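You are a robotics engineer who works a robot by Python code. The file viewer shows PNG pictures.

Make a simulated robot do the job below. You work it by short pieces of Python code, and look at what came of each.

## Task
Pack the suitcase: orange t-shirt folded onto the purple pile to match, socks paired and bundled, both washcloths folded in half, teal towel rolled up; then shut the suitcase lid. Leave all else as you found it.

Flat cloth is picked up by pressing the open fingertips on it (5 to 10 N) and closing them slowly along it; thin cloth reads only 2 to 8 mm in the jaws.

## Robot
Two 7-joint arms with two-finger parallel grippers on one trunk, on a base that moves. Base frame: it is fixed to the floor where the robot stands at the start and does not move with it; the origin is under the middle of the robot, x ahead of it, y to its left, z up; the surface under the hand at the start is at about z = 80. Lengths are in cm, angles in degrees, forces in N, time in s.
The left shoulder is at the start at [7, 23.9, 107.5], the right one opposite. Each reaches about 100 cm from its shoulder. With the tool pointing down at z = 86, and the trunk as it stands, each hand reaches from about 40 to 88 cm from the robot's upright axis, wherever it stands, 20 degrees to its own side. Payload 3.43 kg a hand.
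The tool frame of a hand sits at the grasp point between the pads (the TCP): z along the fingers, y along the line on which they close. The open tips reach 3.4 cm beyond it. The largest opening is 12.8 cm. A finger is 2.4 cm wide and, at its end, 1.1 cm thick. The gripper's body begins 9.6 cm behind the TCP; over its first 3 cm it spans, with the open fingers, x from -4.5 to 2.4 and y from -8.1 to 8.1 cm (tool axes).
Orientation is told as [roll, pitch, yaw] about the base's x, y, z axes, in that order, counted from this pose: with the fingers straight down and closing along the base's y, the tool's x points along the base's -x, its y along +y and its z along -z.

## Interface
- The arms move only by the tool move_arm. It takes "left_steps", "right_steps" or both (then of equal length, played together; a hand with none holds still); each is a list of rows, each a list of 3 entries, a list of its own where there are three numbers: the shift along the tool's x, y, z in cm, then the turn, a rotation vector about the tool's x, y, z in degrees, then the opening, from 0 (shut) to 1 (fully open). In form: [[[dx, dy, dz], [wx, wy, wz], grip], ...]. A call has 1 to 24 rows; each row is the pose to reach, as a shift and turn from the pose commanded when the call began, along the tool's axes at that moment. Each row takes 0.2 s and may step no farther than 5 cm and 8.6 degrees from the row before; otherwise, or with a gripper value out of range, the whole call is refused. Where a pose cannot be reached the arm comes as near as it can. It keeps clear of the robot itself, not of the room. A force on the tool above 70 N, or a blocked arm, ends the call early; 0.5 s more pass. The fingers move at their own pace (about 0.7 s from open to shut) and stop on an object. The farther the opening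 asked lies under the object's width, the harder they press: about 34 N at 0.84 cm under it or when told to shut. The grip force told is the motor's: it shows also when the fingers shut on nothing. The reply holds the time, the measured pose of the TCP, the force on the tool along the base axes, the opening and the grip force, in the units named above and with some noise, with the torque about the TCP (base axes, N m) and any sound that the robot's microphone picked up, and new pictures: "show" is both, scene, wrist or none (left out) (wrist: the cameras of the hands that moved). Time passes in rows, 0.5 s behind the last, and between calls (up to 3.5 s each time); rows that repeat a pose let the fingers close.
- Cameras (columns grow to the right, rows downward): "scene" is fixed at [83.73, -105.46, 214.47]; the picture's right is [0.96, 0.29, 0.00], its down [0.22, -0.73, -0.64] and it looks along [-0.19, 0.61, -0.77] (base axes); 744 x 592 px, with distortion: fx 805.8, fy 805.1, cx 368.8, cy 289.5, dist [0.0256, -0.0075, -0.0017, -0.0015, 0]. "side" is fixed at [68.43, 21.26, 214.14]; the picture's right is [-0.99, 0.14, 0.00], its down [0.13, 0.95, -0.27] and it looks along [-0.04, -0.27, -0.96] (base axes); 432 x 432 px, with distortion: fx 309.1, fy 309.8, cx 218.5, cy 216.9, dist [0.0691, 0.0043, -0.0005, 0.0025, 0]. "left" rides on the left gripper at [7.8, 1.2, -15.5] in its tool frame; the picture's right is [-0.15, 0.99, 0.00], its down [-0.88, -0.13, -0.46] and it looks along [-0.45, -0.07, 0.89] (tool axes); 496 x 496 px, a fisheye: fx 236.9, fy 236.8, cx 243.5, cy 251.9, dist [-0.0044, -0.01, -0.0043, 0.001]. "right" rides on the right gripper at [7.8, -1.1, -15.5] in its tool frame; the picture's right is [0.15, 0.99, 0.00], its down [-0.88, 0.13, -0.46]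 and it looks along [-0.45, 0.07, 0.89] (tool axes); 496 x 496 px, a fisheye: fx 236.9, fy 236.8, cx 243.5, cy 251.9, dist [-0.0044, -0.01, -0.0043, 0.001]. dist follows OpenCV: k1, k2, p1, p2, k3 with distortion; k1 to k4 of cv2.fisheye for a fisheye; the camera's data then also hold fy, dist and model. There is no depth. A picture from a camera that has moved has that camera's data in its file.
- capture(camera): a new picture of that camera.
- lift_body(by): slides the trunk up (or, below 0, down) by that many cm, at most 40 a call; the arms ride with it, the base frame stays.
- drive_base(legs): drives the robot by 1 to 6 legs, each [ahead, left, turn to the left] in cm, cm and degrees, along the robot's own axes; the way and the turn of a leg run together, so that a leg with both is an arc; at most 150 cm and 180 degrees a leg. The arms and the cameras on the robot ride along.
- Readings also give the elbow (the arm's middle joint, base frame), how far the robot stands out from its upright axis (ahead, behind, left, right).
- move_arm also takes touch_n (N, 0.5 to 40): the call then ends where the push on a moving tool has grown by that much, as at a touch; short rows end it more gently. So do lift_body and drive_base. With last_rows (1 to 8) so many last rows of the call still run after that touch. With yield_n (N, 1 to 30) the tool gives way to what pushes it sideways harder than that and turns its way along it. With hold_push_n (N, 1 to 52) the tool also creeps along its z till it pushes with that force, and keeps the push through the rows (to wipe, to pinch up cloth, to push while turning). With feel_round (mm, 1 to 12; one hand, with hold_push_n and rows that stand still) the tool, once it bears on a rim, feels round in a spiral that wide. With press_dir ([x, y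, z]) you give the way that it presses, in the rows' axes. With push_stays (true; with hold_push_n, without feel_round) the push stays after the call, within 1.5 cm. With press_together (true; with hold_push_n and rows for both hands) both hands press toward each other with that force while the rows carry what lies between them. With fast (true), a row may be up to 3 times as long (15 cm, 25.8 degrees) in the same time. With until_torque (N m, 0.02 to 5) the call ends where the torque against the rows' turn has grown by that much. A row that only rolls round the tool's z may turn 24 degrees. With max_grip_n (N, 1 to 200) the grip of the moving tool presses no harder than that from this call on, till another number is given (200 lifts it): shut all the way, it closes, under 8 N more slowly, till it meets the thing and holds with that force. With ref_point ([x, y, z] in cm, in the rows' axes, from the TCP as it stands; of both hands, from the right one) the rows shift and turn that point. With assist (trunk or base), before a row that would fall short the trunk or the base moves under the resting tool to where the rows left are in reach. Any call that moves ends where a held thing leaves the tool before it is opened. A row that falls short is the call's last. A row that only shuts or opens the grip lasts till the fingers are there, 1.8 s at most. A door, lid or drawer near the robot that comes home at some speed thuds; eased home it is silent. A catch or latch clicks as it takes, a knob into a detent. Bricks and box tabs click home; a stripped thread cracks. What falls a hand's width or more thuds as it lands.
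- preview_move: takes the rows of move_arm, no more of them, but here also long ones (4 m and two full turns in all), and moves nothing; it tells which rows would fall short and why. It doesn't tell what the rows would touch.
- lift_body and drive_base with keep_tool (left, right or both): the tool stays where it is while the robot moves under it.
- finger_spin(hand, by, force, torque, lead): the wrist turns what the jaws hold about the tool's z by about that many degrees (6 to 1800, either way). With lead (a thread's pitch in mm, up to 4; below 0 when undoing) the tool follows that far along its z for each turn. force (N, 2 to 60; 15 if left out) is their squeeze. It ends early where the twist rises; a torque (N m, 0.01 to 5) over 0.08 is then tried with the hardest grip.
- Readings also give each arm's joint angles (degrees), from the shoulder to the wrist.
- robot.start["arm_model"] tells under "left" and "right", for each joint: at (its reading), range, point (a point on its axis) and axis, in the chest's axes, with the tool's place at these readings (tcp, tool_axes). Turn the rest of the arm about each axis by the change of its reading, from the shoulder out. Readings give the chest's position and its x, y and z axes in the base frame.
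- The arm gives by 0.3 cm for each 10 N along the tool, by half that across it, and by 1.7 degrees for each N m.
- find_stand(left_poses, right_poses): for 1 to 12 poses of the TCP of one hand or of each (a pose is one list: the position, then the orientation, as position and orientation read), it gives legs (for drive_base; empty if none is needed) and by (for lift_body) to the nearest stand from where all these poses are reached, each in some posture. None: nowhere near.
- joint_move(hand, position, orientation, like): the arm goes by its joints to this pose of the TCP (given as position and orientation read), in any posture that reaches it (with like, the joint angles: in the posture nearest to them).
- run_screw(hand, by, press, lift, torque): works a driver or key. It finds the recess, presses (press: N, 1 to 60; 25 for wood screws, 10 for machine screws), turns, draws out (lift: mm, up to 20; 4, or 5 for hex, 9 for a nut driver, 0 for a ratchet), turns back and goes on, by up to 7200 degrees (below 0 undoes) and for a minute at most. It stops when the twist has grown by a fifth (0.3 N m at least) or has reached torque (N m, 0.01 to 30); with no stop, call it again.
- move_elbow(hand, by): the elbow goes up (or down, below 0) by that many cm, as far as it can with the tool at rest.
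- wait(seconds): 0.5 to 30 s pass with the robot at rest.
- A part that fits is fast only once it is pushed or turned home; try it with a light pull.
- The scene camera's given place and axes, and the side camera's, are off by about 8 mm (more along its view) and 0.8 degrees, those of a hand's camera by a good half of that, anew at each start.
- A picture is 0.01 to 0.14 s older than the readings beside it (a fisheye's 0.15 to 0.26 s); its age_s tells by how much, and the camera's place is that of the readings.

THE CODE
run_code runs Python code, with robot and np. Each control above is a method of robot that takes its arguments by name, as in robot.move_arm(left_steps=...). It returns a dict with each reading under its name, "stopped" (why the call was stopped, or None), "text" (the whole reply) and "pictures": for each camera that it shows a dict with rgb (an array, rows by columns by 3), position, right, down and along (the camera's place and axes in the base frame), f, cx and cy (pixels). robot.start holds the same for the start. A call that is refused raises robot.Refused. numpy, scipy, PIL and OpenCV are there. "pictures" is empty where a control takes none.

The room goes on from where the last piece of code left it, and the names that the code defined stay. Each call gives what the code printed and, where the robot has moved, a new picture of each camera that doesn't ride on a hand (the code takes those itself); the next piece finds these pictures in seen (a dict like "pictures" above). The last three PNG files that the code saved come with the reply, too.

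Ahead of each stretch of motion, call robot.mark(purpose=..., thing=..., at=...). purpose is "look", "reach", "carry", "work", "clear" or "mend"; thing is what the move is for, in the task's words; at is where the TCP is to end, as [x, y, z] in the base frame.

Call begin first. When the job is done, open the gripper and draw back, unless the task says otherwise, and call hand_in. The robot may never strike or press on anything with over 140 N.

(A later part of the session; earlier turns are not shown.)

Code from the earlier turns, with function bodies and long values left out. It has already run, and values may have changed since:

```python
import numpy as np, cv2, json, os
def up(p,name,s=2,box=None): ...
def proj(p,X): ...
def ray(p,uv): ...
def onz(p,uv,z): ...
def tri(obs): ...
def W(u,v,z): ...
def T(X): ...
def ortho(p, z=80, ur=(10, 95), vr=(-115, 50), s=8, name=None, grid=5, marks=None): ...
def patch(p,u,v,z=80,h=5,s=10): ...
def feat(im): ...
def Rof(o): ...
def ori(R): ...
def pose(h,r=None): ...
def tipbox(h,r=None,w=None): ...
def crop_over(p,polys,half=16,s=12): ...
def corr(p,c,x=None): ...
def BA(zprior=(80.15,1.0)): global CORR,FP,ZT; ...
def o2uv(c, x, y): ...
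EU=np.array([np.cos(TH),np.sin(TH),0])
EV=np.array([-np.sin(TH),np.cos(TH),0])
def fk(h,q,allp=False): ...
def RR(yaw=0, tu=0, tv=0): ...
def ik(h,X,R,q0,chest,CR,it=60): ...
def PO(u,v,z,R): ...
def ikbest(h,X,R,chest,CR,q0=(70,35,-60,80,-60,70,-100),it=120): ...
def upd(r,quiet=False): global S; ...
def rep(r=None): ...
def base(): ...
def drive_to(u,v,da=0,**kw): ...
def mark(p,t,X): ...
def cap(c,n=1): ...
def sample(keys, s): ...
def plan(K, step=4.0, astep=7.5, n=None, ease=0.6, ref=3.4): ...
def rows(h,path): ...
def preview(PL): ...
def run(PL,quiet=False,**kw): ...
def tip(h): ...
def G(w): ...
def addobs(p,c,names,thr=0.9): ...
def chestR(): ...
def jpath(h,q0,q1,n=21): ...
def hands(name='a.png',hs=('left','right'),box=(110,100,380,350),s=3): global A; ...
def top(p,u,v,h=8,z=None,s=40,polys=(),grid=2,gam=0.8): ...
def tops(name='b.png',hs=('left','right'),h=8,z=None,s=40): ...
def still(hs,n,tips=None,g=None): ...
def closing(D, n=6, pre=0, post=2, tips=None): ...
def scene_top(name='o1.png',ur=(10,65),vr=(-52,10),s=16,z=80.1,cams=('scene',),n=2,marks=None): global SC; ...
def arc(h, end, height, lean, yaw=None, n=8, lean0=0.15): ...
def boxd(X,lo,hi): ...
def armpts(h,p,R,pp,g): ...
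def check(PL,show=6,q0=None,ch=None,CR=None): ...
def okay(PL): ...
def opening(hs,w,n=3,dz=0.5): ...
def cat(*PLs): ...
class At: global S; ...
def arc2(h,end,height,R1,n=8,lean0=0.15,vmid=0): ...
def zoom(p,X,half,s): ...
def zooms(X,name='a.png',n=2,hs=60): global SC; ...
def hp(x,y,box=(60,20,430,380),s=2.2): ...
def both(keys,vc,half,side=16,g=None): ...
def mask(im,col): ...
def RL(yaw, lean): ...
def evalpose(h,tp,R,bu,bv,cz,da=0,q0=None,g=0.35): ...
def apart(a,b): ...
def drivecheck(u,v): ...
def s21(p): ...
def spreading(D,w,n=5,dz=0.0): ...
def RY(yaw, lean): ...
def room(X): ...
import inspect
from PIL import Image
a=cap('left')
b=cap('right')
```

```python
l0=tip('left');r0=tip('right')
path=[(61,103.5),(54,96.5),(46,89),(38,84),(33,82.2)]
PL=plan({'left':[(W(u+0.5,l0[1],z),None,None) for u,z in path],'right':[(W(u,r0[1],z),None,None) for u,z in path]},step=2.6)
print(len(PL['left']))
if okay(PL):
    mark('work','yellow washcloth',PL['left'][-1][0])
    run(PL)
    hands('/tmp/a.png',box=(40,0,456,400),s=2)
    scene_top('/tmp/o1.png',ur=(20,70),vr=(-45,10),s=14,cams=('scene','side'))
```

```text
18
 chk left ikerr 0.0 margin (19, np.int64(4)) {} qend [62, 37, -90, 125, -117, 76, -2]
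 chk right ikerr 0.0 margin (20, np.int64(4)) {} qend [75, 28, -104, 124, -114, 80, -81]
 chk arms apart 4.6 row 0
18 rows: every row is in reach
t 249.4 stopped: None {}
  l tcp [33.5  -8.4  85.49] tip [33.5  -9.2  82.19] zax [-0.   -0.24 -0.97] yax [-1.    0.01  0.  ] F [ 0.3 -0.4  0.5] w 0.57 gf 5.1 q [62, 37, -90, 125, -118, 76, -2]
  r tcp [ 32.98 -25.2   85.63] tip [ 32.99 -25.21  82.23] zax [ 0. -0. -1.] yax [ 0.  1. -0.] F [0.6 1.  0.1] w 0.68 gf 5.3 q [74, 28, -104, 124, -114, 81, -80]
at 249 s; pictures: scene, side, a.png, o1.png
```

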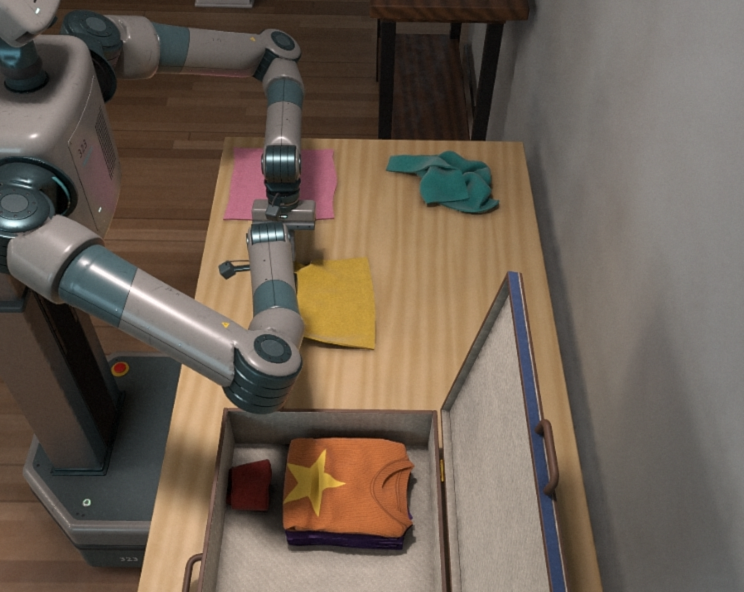

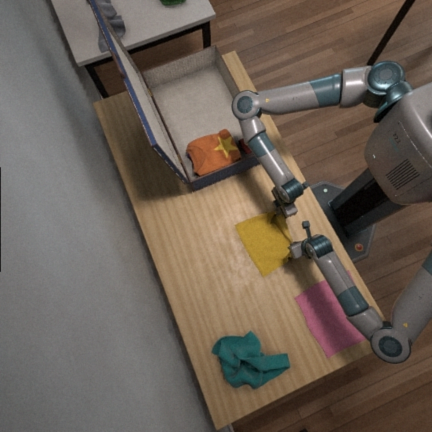

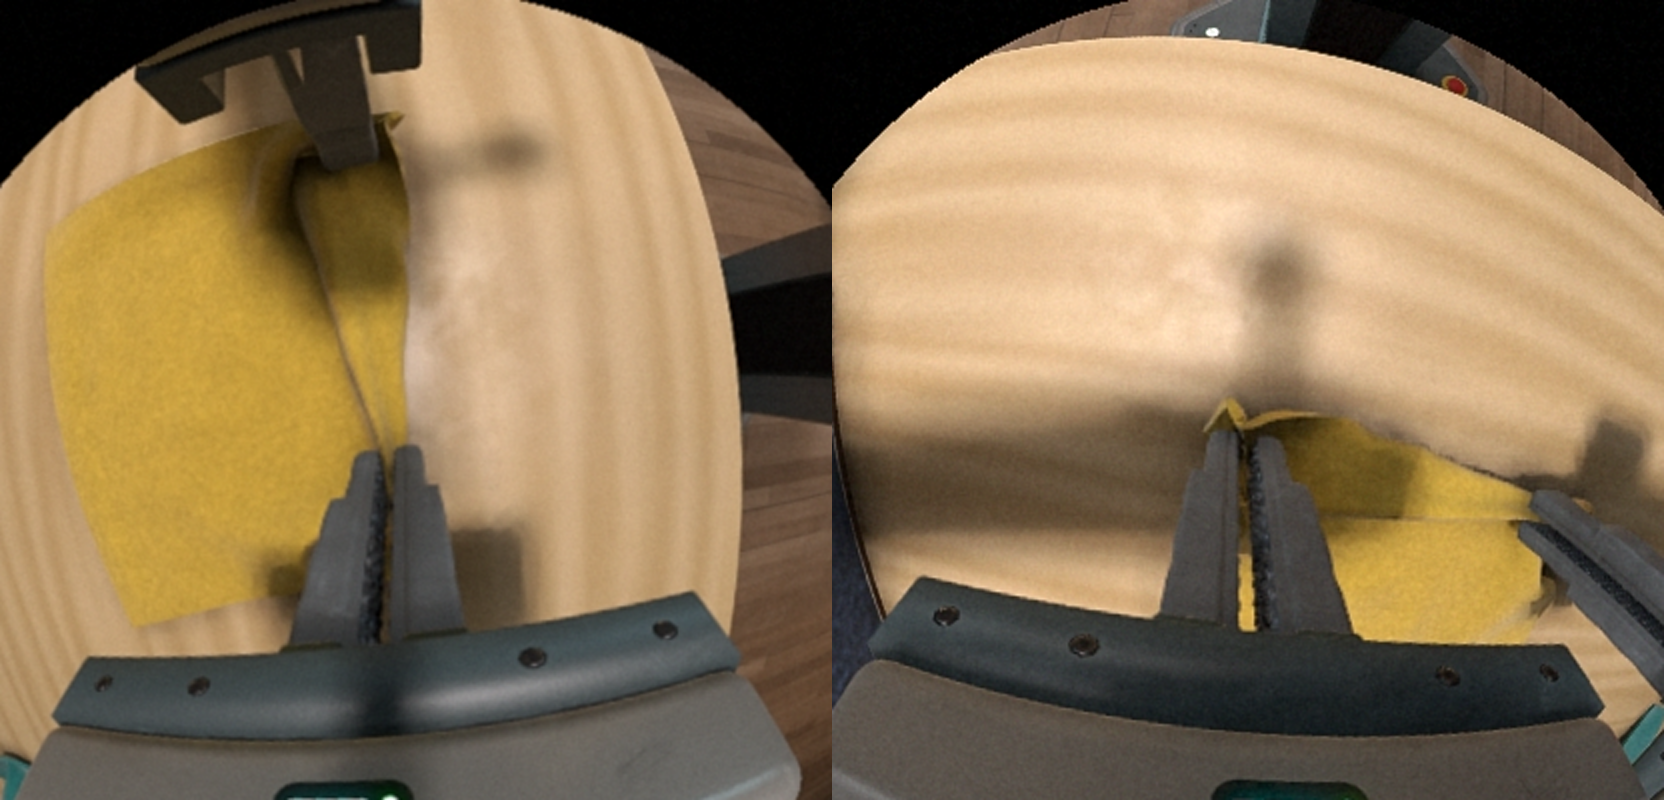

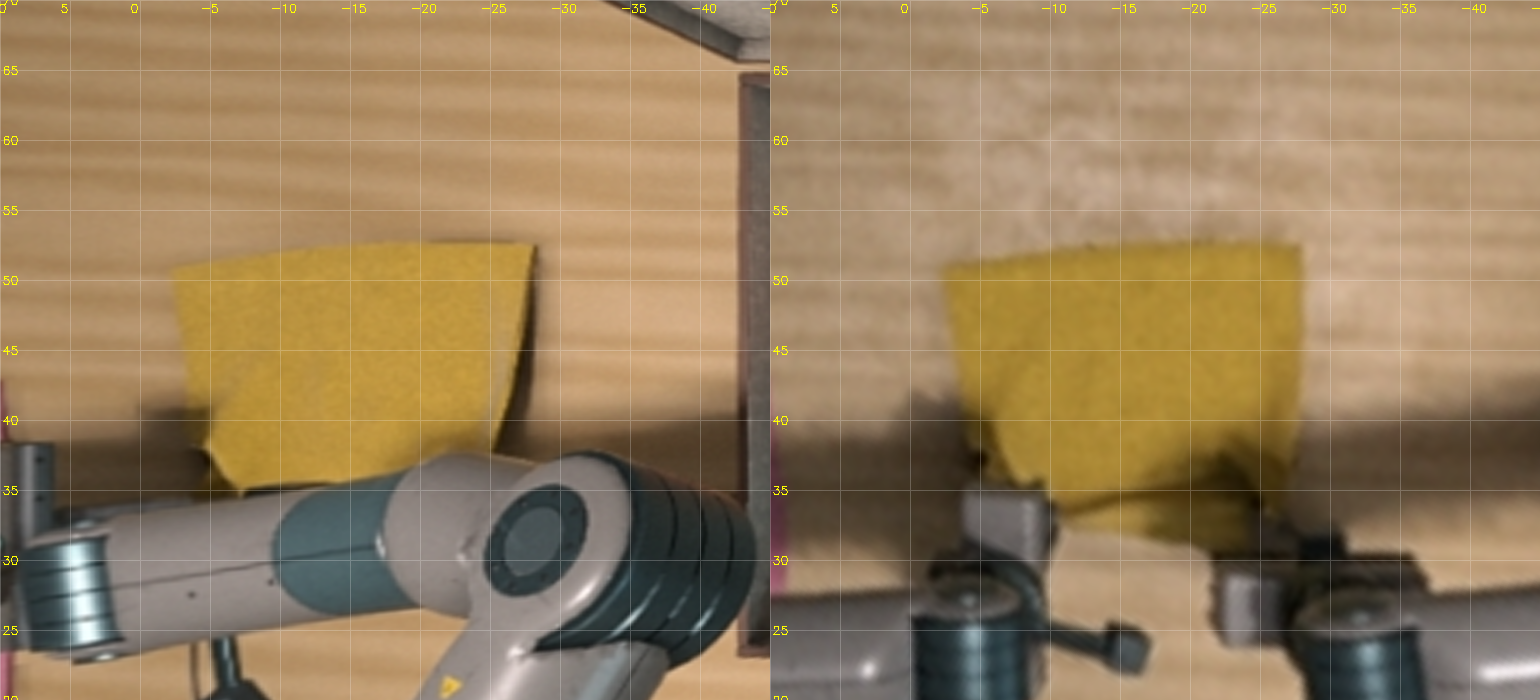

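```python
A={c:cap(c,3) for c in('left','right')}
Image.fromarray(np.hstack([cv2.resize(A['left']['rgb'][40:300,90:260],None,fx=4.5,fy=4.5,interpolation=cv2.INTER_CUBIC),cv2.resize(A['right']['rgb'][120:380,190:450],None,fx=4.5,fy=4.5,interpolation=cv2.INTER_CUBIC)])).save('/tmp/a.png')
Image.fromarray(np.hstack([top(A[c],38,-16,18,81,22,tipbox('left')+tipbox('right') if isinstance(tipbox('left'),list) else ()) for c in('left','right')])).save('/tmp/b.png')
zooms(W(35,-17,81),'/tmp/c.png',n=3,hs=60)
```

```text
at 249 s; pictures: a.png, b.png, c.png
```

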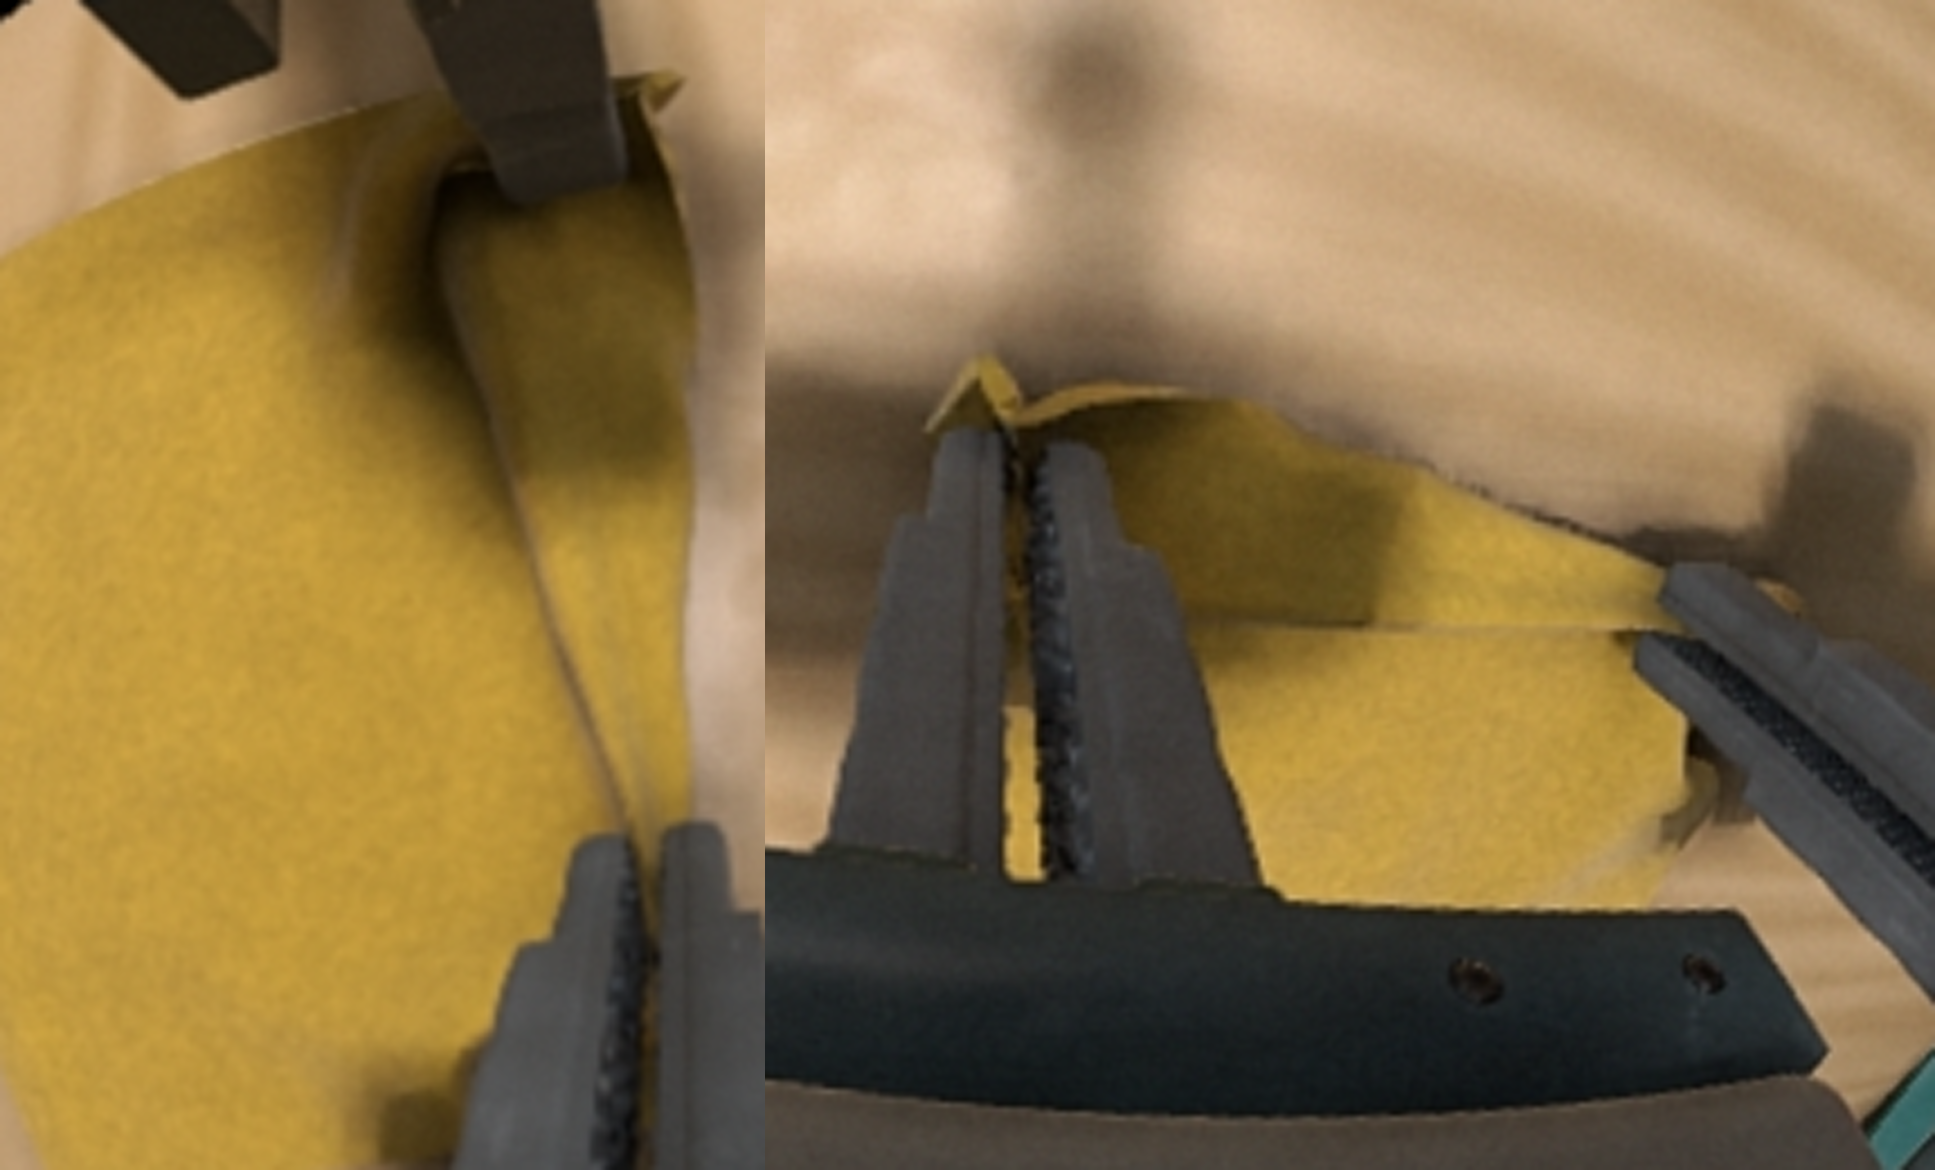

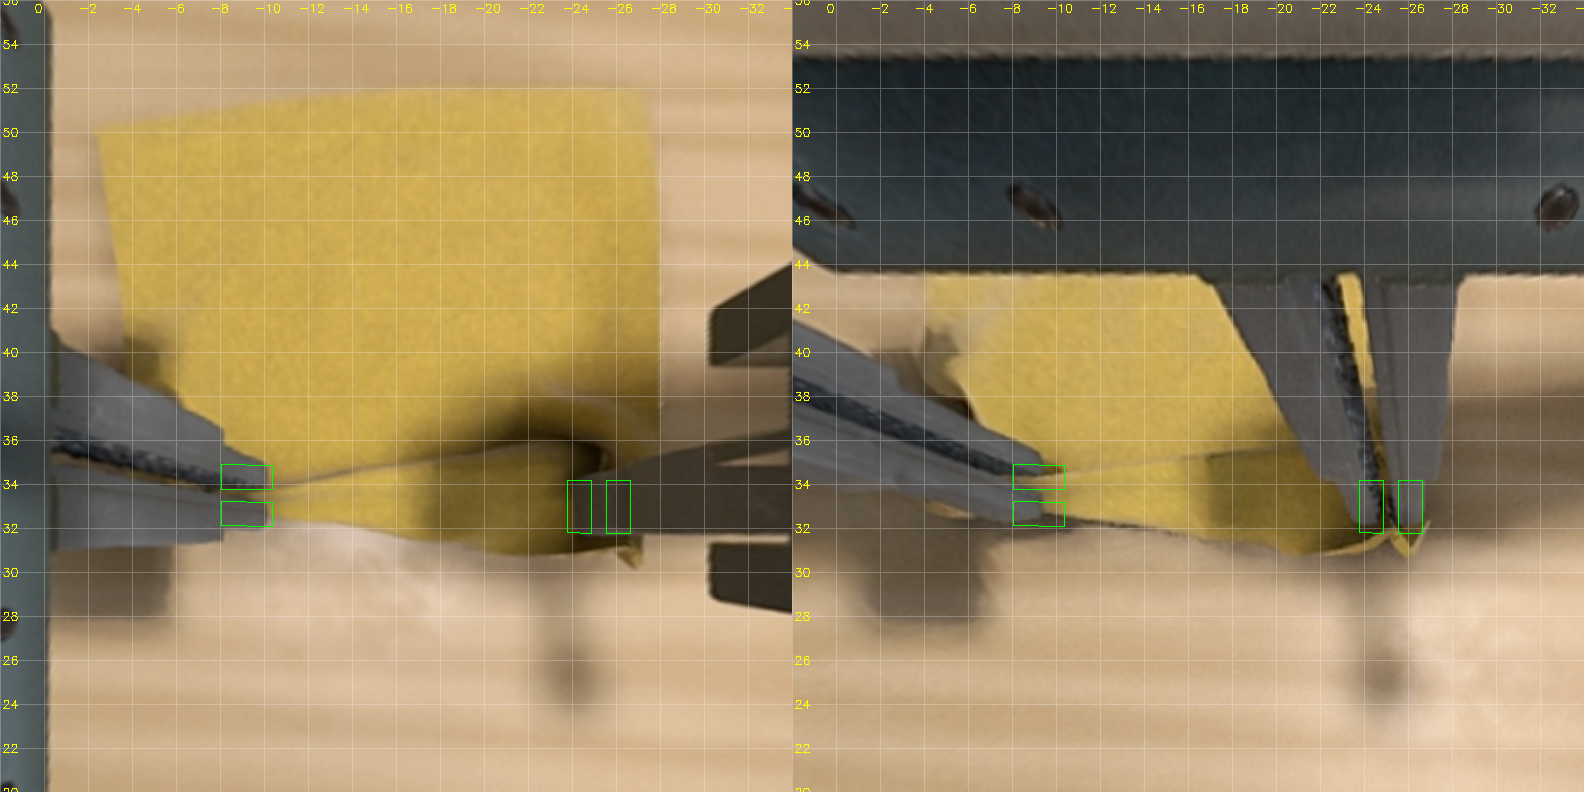

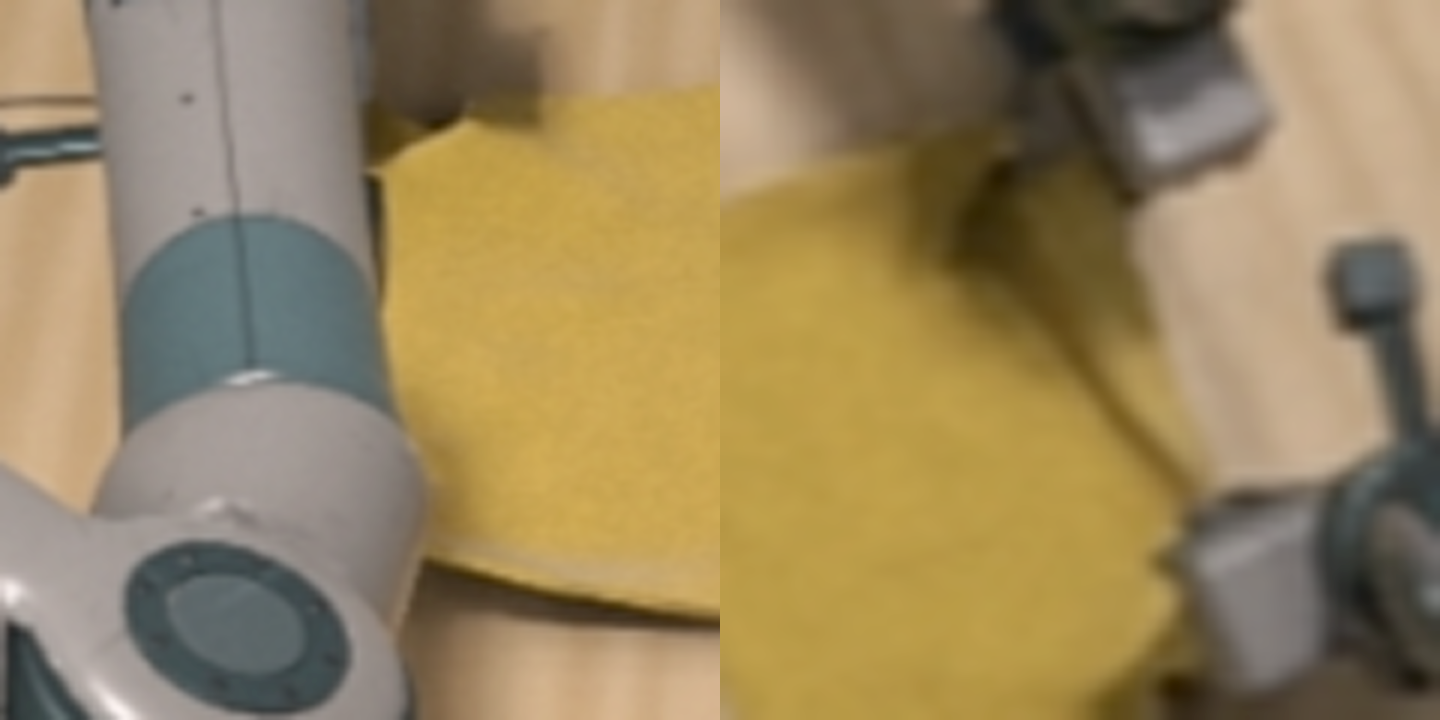

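```python
l0=tip('left');r0=tip('right')
PL=plan({'left':[(W(l0[0]-1,l0[1]+0.3,81.1),None,None)],'right':[(W(r0[0]-1.5,r0[1],80.9),None,None)]},n=2)
mark('work','yellow washcloth',W(30,-9,84))
with At(PL):
    P2=cat(still(('left','right'),2),spreading({'left':-EU+0.3*EV,'right':-EV-1.2*EU},4.8,n=6))
P=cat(PL,P2)
if okay(P):
    run(P,hold_push_n=3)
    hands('/tmp/a.png',box=(60,20,440,390),s=2.4)
    Image.fromarray(np.hstack([top(A[c],38,-16,18,80.3,22,tipbox('left')+tipbox('right')) for c in('left','right')])).save('/tmp/b.png')
```

```text
chk left ikerr 0.0 margin (15, np.int64(4)) {} qend [59, 39, -91, 129, -122, 76, 0]
 chk right ikerr 0.0 margin (14, np.int64(4)) {} qend [72, 31, -107, 130, -119, 81, -76]
 chk arms apart 4.9 row 0
11 rows: every row is in reach
t 251.9 stopped: None {}
  l tcp [30.1  -7.41 84.22] tip [30.12 -8.23 80.92] zax [ 0.   -0.24 -0.97] yax [-1.    0.01 -0.01] F [ 1.4 -0.6  2.6] w 4.81 gf 0.7 q [59, 40, -91, 130, -123, 76, 0]
  r tcp [ 28.63 -27.58  83.97] tip [ 28.66 -27.58  80.57] zax [ 0.01 -0.   -1.  ] yax [ 0.01  1.   -0.  ] F [1.6 1.9 2.8] w 4.79 gf 1.3 q [71, 31, -107, 130, -120, 82, -76]
at 252 s; pictures: scene, side, a.png, b.png
```

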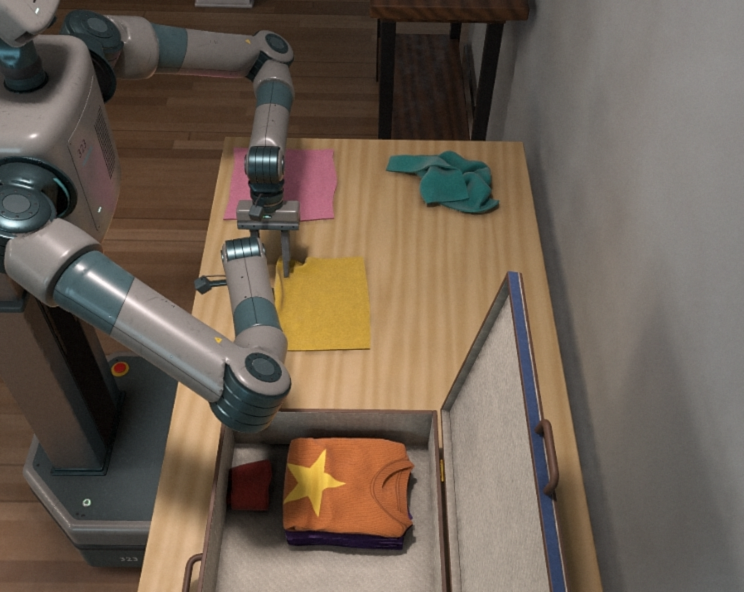

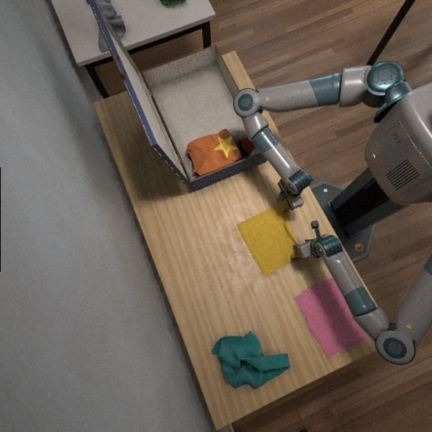

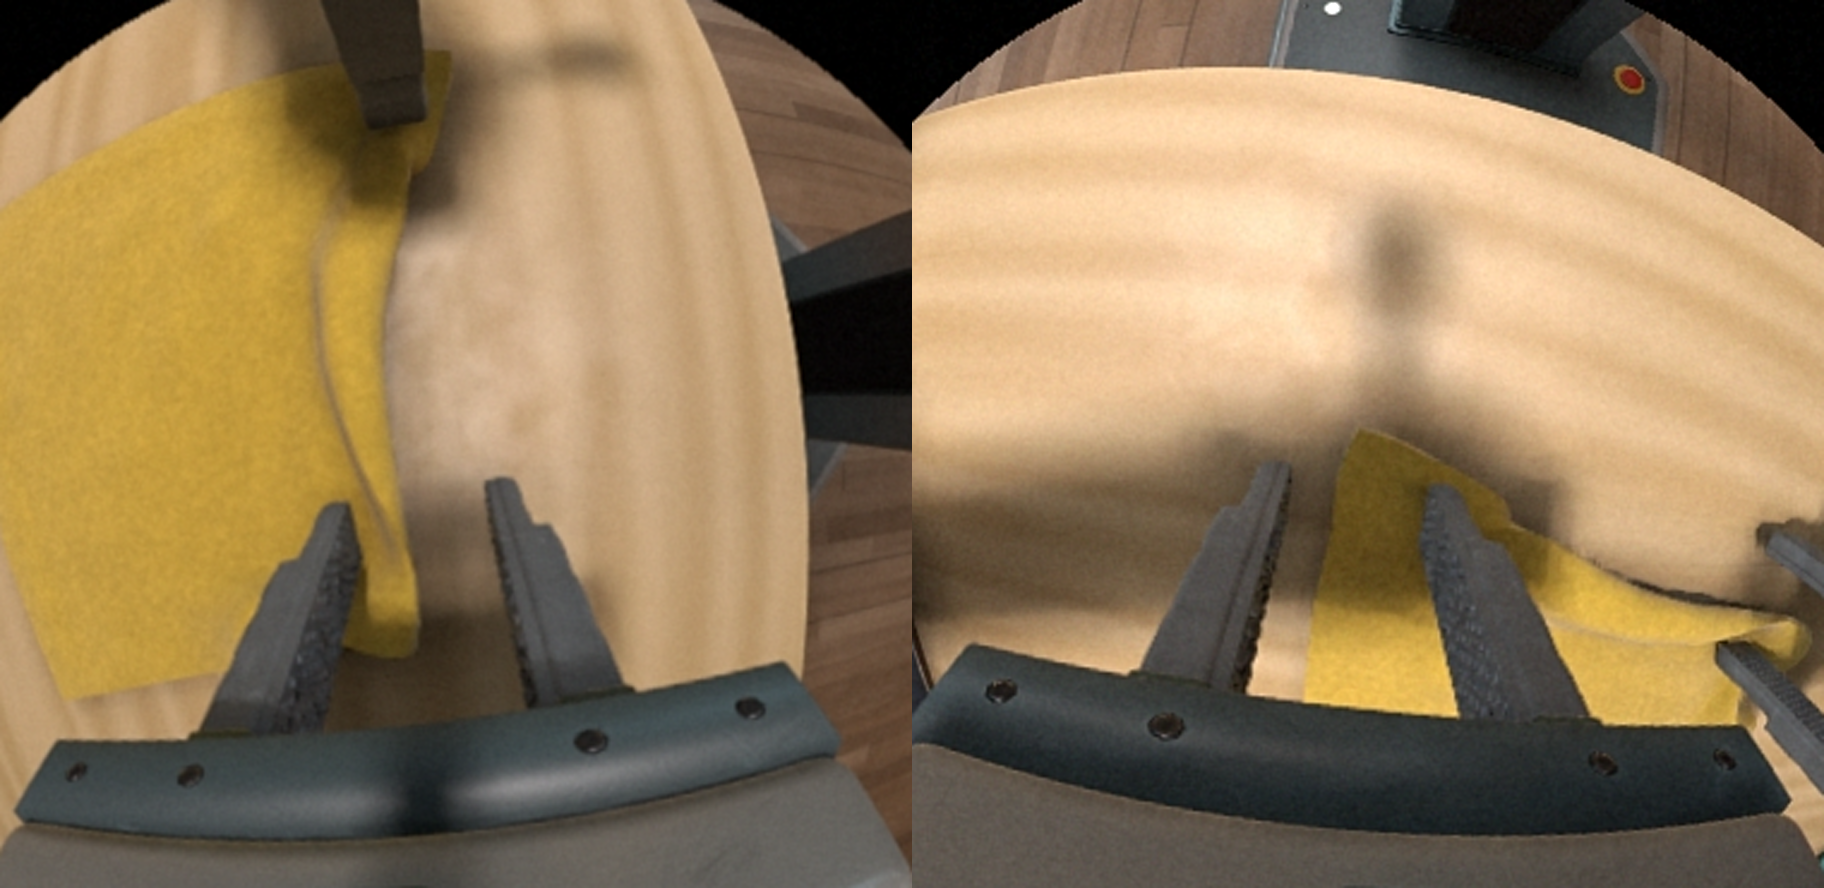

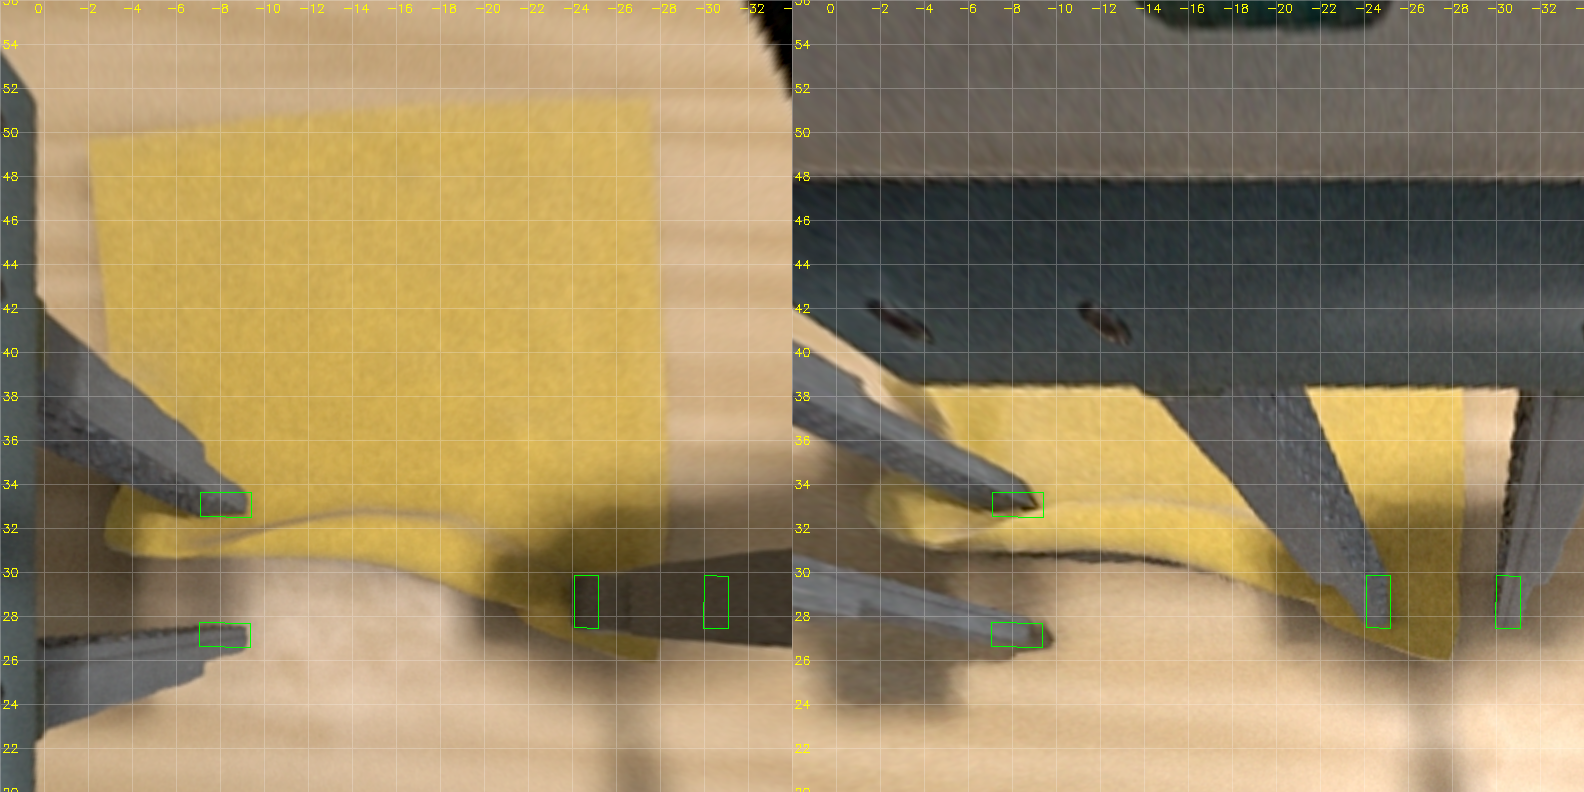

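```python
l0=tip('left');r0=tip('right')
PL=plan({'left':[(W(l0[0],l0[1]+0.6,85),None,None),(W(34,-6,88),RR(90,0,14),G(4.4)),(W(37.5,-6.5,87),RR(90,0,13),G(4.4))],
         'right':[(W(r0[0],r0[1],85),None,None),(W(34,-27,88),RR(-50,0,-8),G(4.4)),(W(38.5,-25,87),RR(-90,0,-13),G(4.4))]},astep=8.2)
print(len(PL['left']))
if okay(PL):
    mark('reach','yellow washcloth',W(37.5,-8,84))
    run(PL)
    hands('/tmp/a.png',box=(60,20,440,390),s=2.4)
    Image.fromarray(np.hstack([top(A[c],38,-16,18,80.3,24,tipbox('left')+tipbox('right')) for c in('left','right')])).save('/tmp/b.png')
    zooms(W(36,-12,81),'/tmp/c.png',n=3,hs=60)
```

```text
14
 chk left ikerr 0.0 margin (11, np.int64(4)) {} qend [67, 40, -86, 123, -108, 77, -8]
 chk right ikerr 0.1 margin (10, np.int64(4)) {} qend [68, 37, -86, 120, -108, 77, -8]
 chk arms apart 6.3 row 13
14 rows: every row is in reach
t 255.4 stopped: None {}
  l tcp [37.52 -5.76 90.18] tip [37.49 -6.52 86.86] zax [-0.01 -0.22 -0.98] yax [-1.   -0.    0.01] F [0.2 0.4 0.3] w 4.5 gf 0.0 q [67, 40, -86, 123, -108, 78, -8]
  r tcp [ 38.47 -25.85  90.2 ] tip [ 38.46 -25.08  86.89] zax [-0.01  0.23 -0.97] yax [ 1.    0.   -0.01] F [ 0.3  0.5 -0.2] w 4.46 gf 0.0 q [68, 38, -86, 121, -108, 78, -8]
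at 255 s; pictures: scene, side, a.png, b.png, c.png
```

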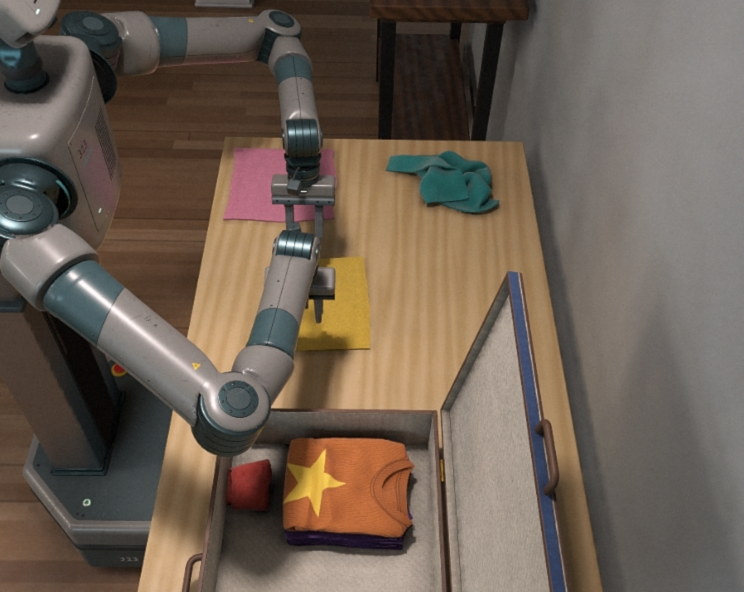

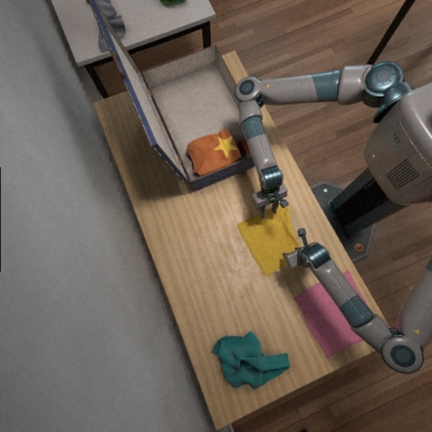

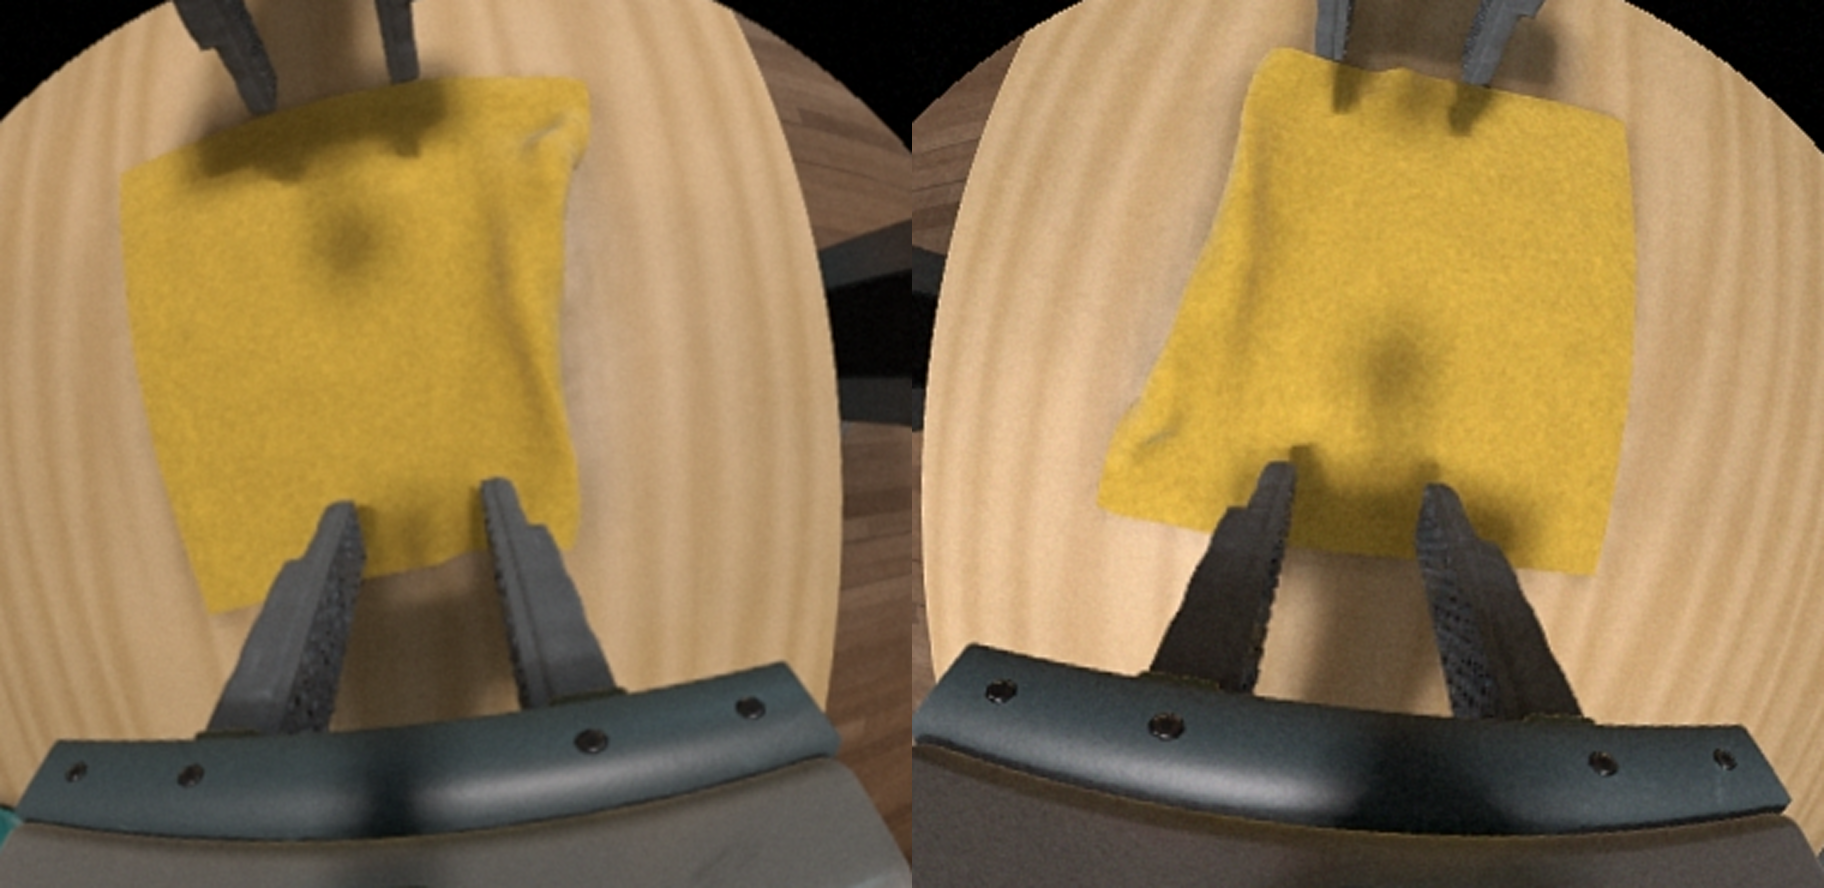

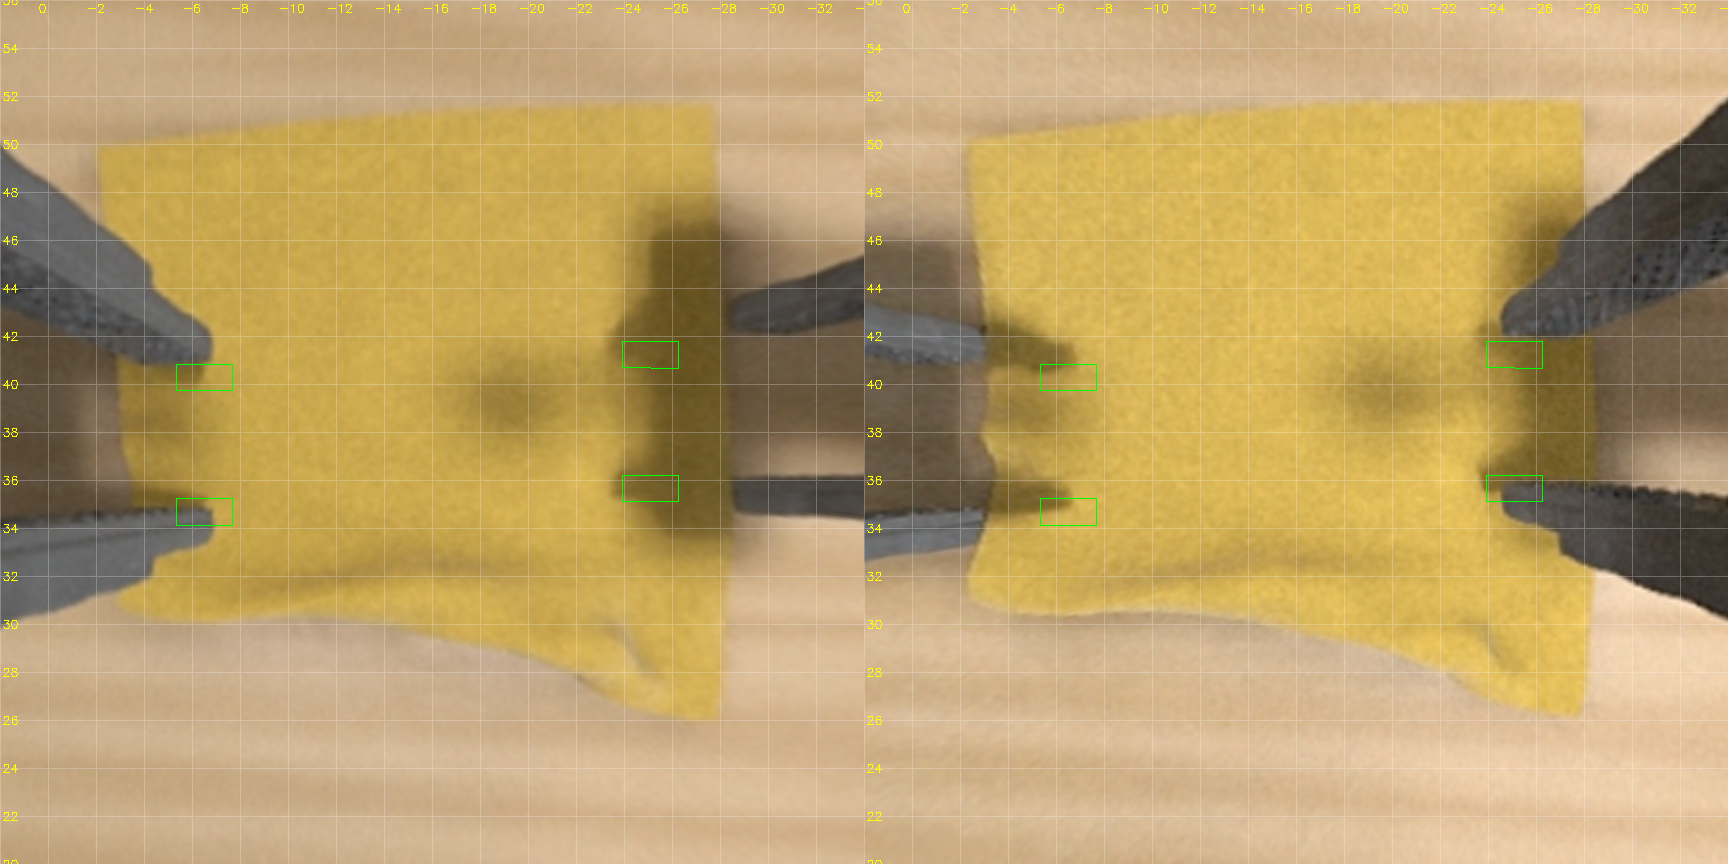

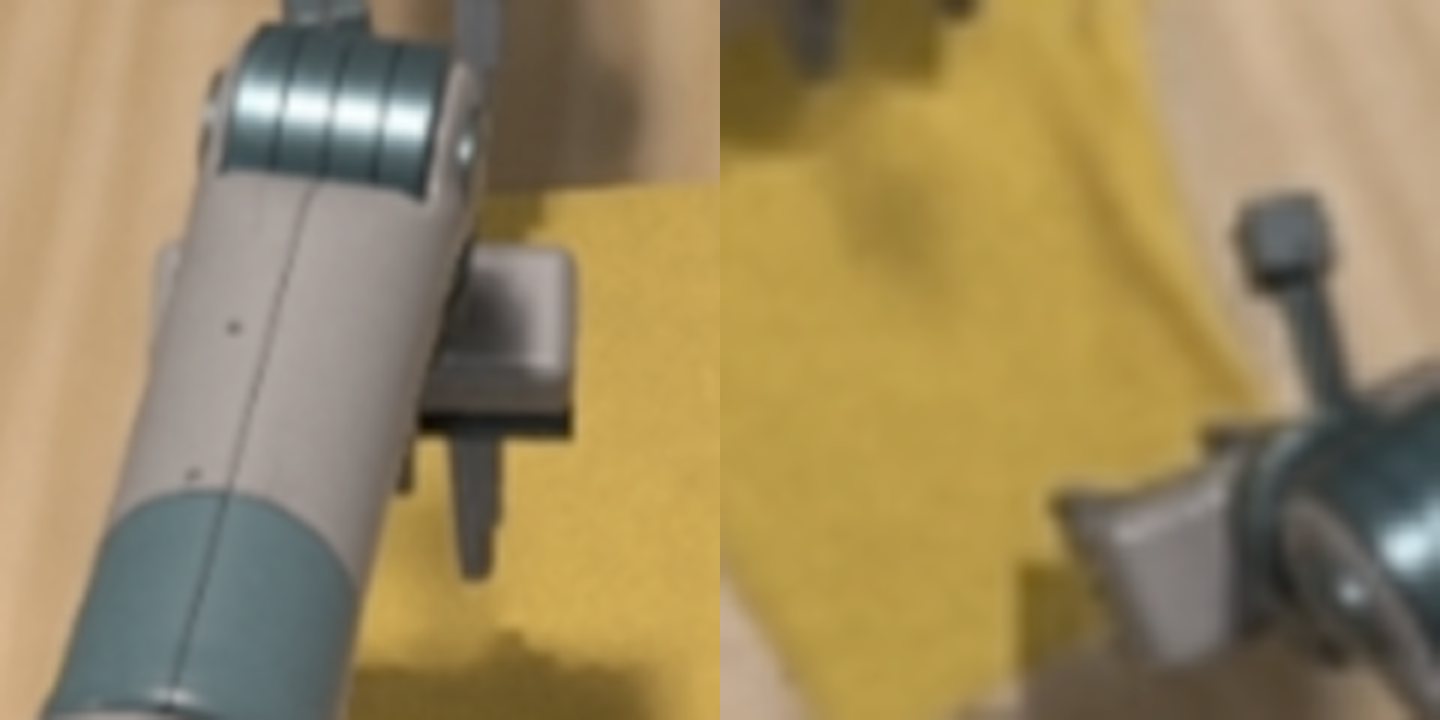

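```python
PL=plan({'left':[(W(38.1,-9.4,81.5),RR(90,0,14),G(4.3))],'right':[(W(38.9,-24.4,81.5),RR(-90,0,-14),G(4.3))]},n=4)
if okay(PL):
    mark('reach','yellow washcloth',PL['left'][-1][0])
    run(PL)
    P=closing({'left':np.zeros(3),'right':np.zeros(3)},n=8,pre=5,post=3,tips={'left':W(38.1,-9.5,81.0),'right':W(38.9,-24.3,81.0)})
    run(P,hold_push_n=7)
    hands('/tmp/a.png',box=(60,20,440,390),s=2.4)
```

```text
chk left ikerr 0.0 margin (23, np.int64(4)) {} qend [63, 36, -88, 117, -114, 73, -9]
 chk right ikerr 0.0 margin (24, np.int64(4)) {} qend [63, 36, -88, 116, -113, 73, -11]
 chk arms apart 3.6 row 3
4 rows: every row is in reach
t 256.6 stopped: None {}
  l tcp [38.16 -8.62 84.75] tip [38.17 -9.43 81.45] zax [ 0.   -0.24 -0.97] yax [-1.  0. -0.] F [0.2 0.8 0.8] w 4.2 gf 0.1 q [62, 36, -88, 117, -115, 74, -9]
  r tcp [ 38.93 -25.26  84.82] tip [ 38.94 -24.46  81.52] zax [ 0.    0.24 -0.97] yax [ 1. -0.  0.] F [0.5 1.  0.2] w 4.46 gf 0.0 q [64, 36, -89, 116, -113, 73, -10]
t 266.2 stopped: None {}
  l tcp [38.07 -8.9  83.91] tip [38.06 -9.72 80.61] zax [-0.   -0.24 -0.97] yax [-1.  0.  0.] F [-0.8  1.9  6.9] w 0.64 gf 4.6 q [62, 36, -88, 116, -115, 73, -9]
  r tcp [ 38.83 -24.86  83.85] tip [ 38.84 -24.05  80.55] zax [ 0.    0.24 -0.97] yax [ 1. -0.  0.] F [ 0.7 -0.5  6.9] w 0.57 gf 6.0 q [63, 36, -89, 115, -114, 72, -10]
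at 266 s; pictures: scene, side, a.png
```

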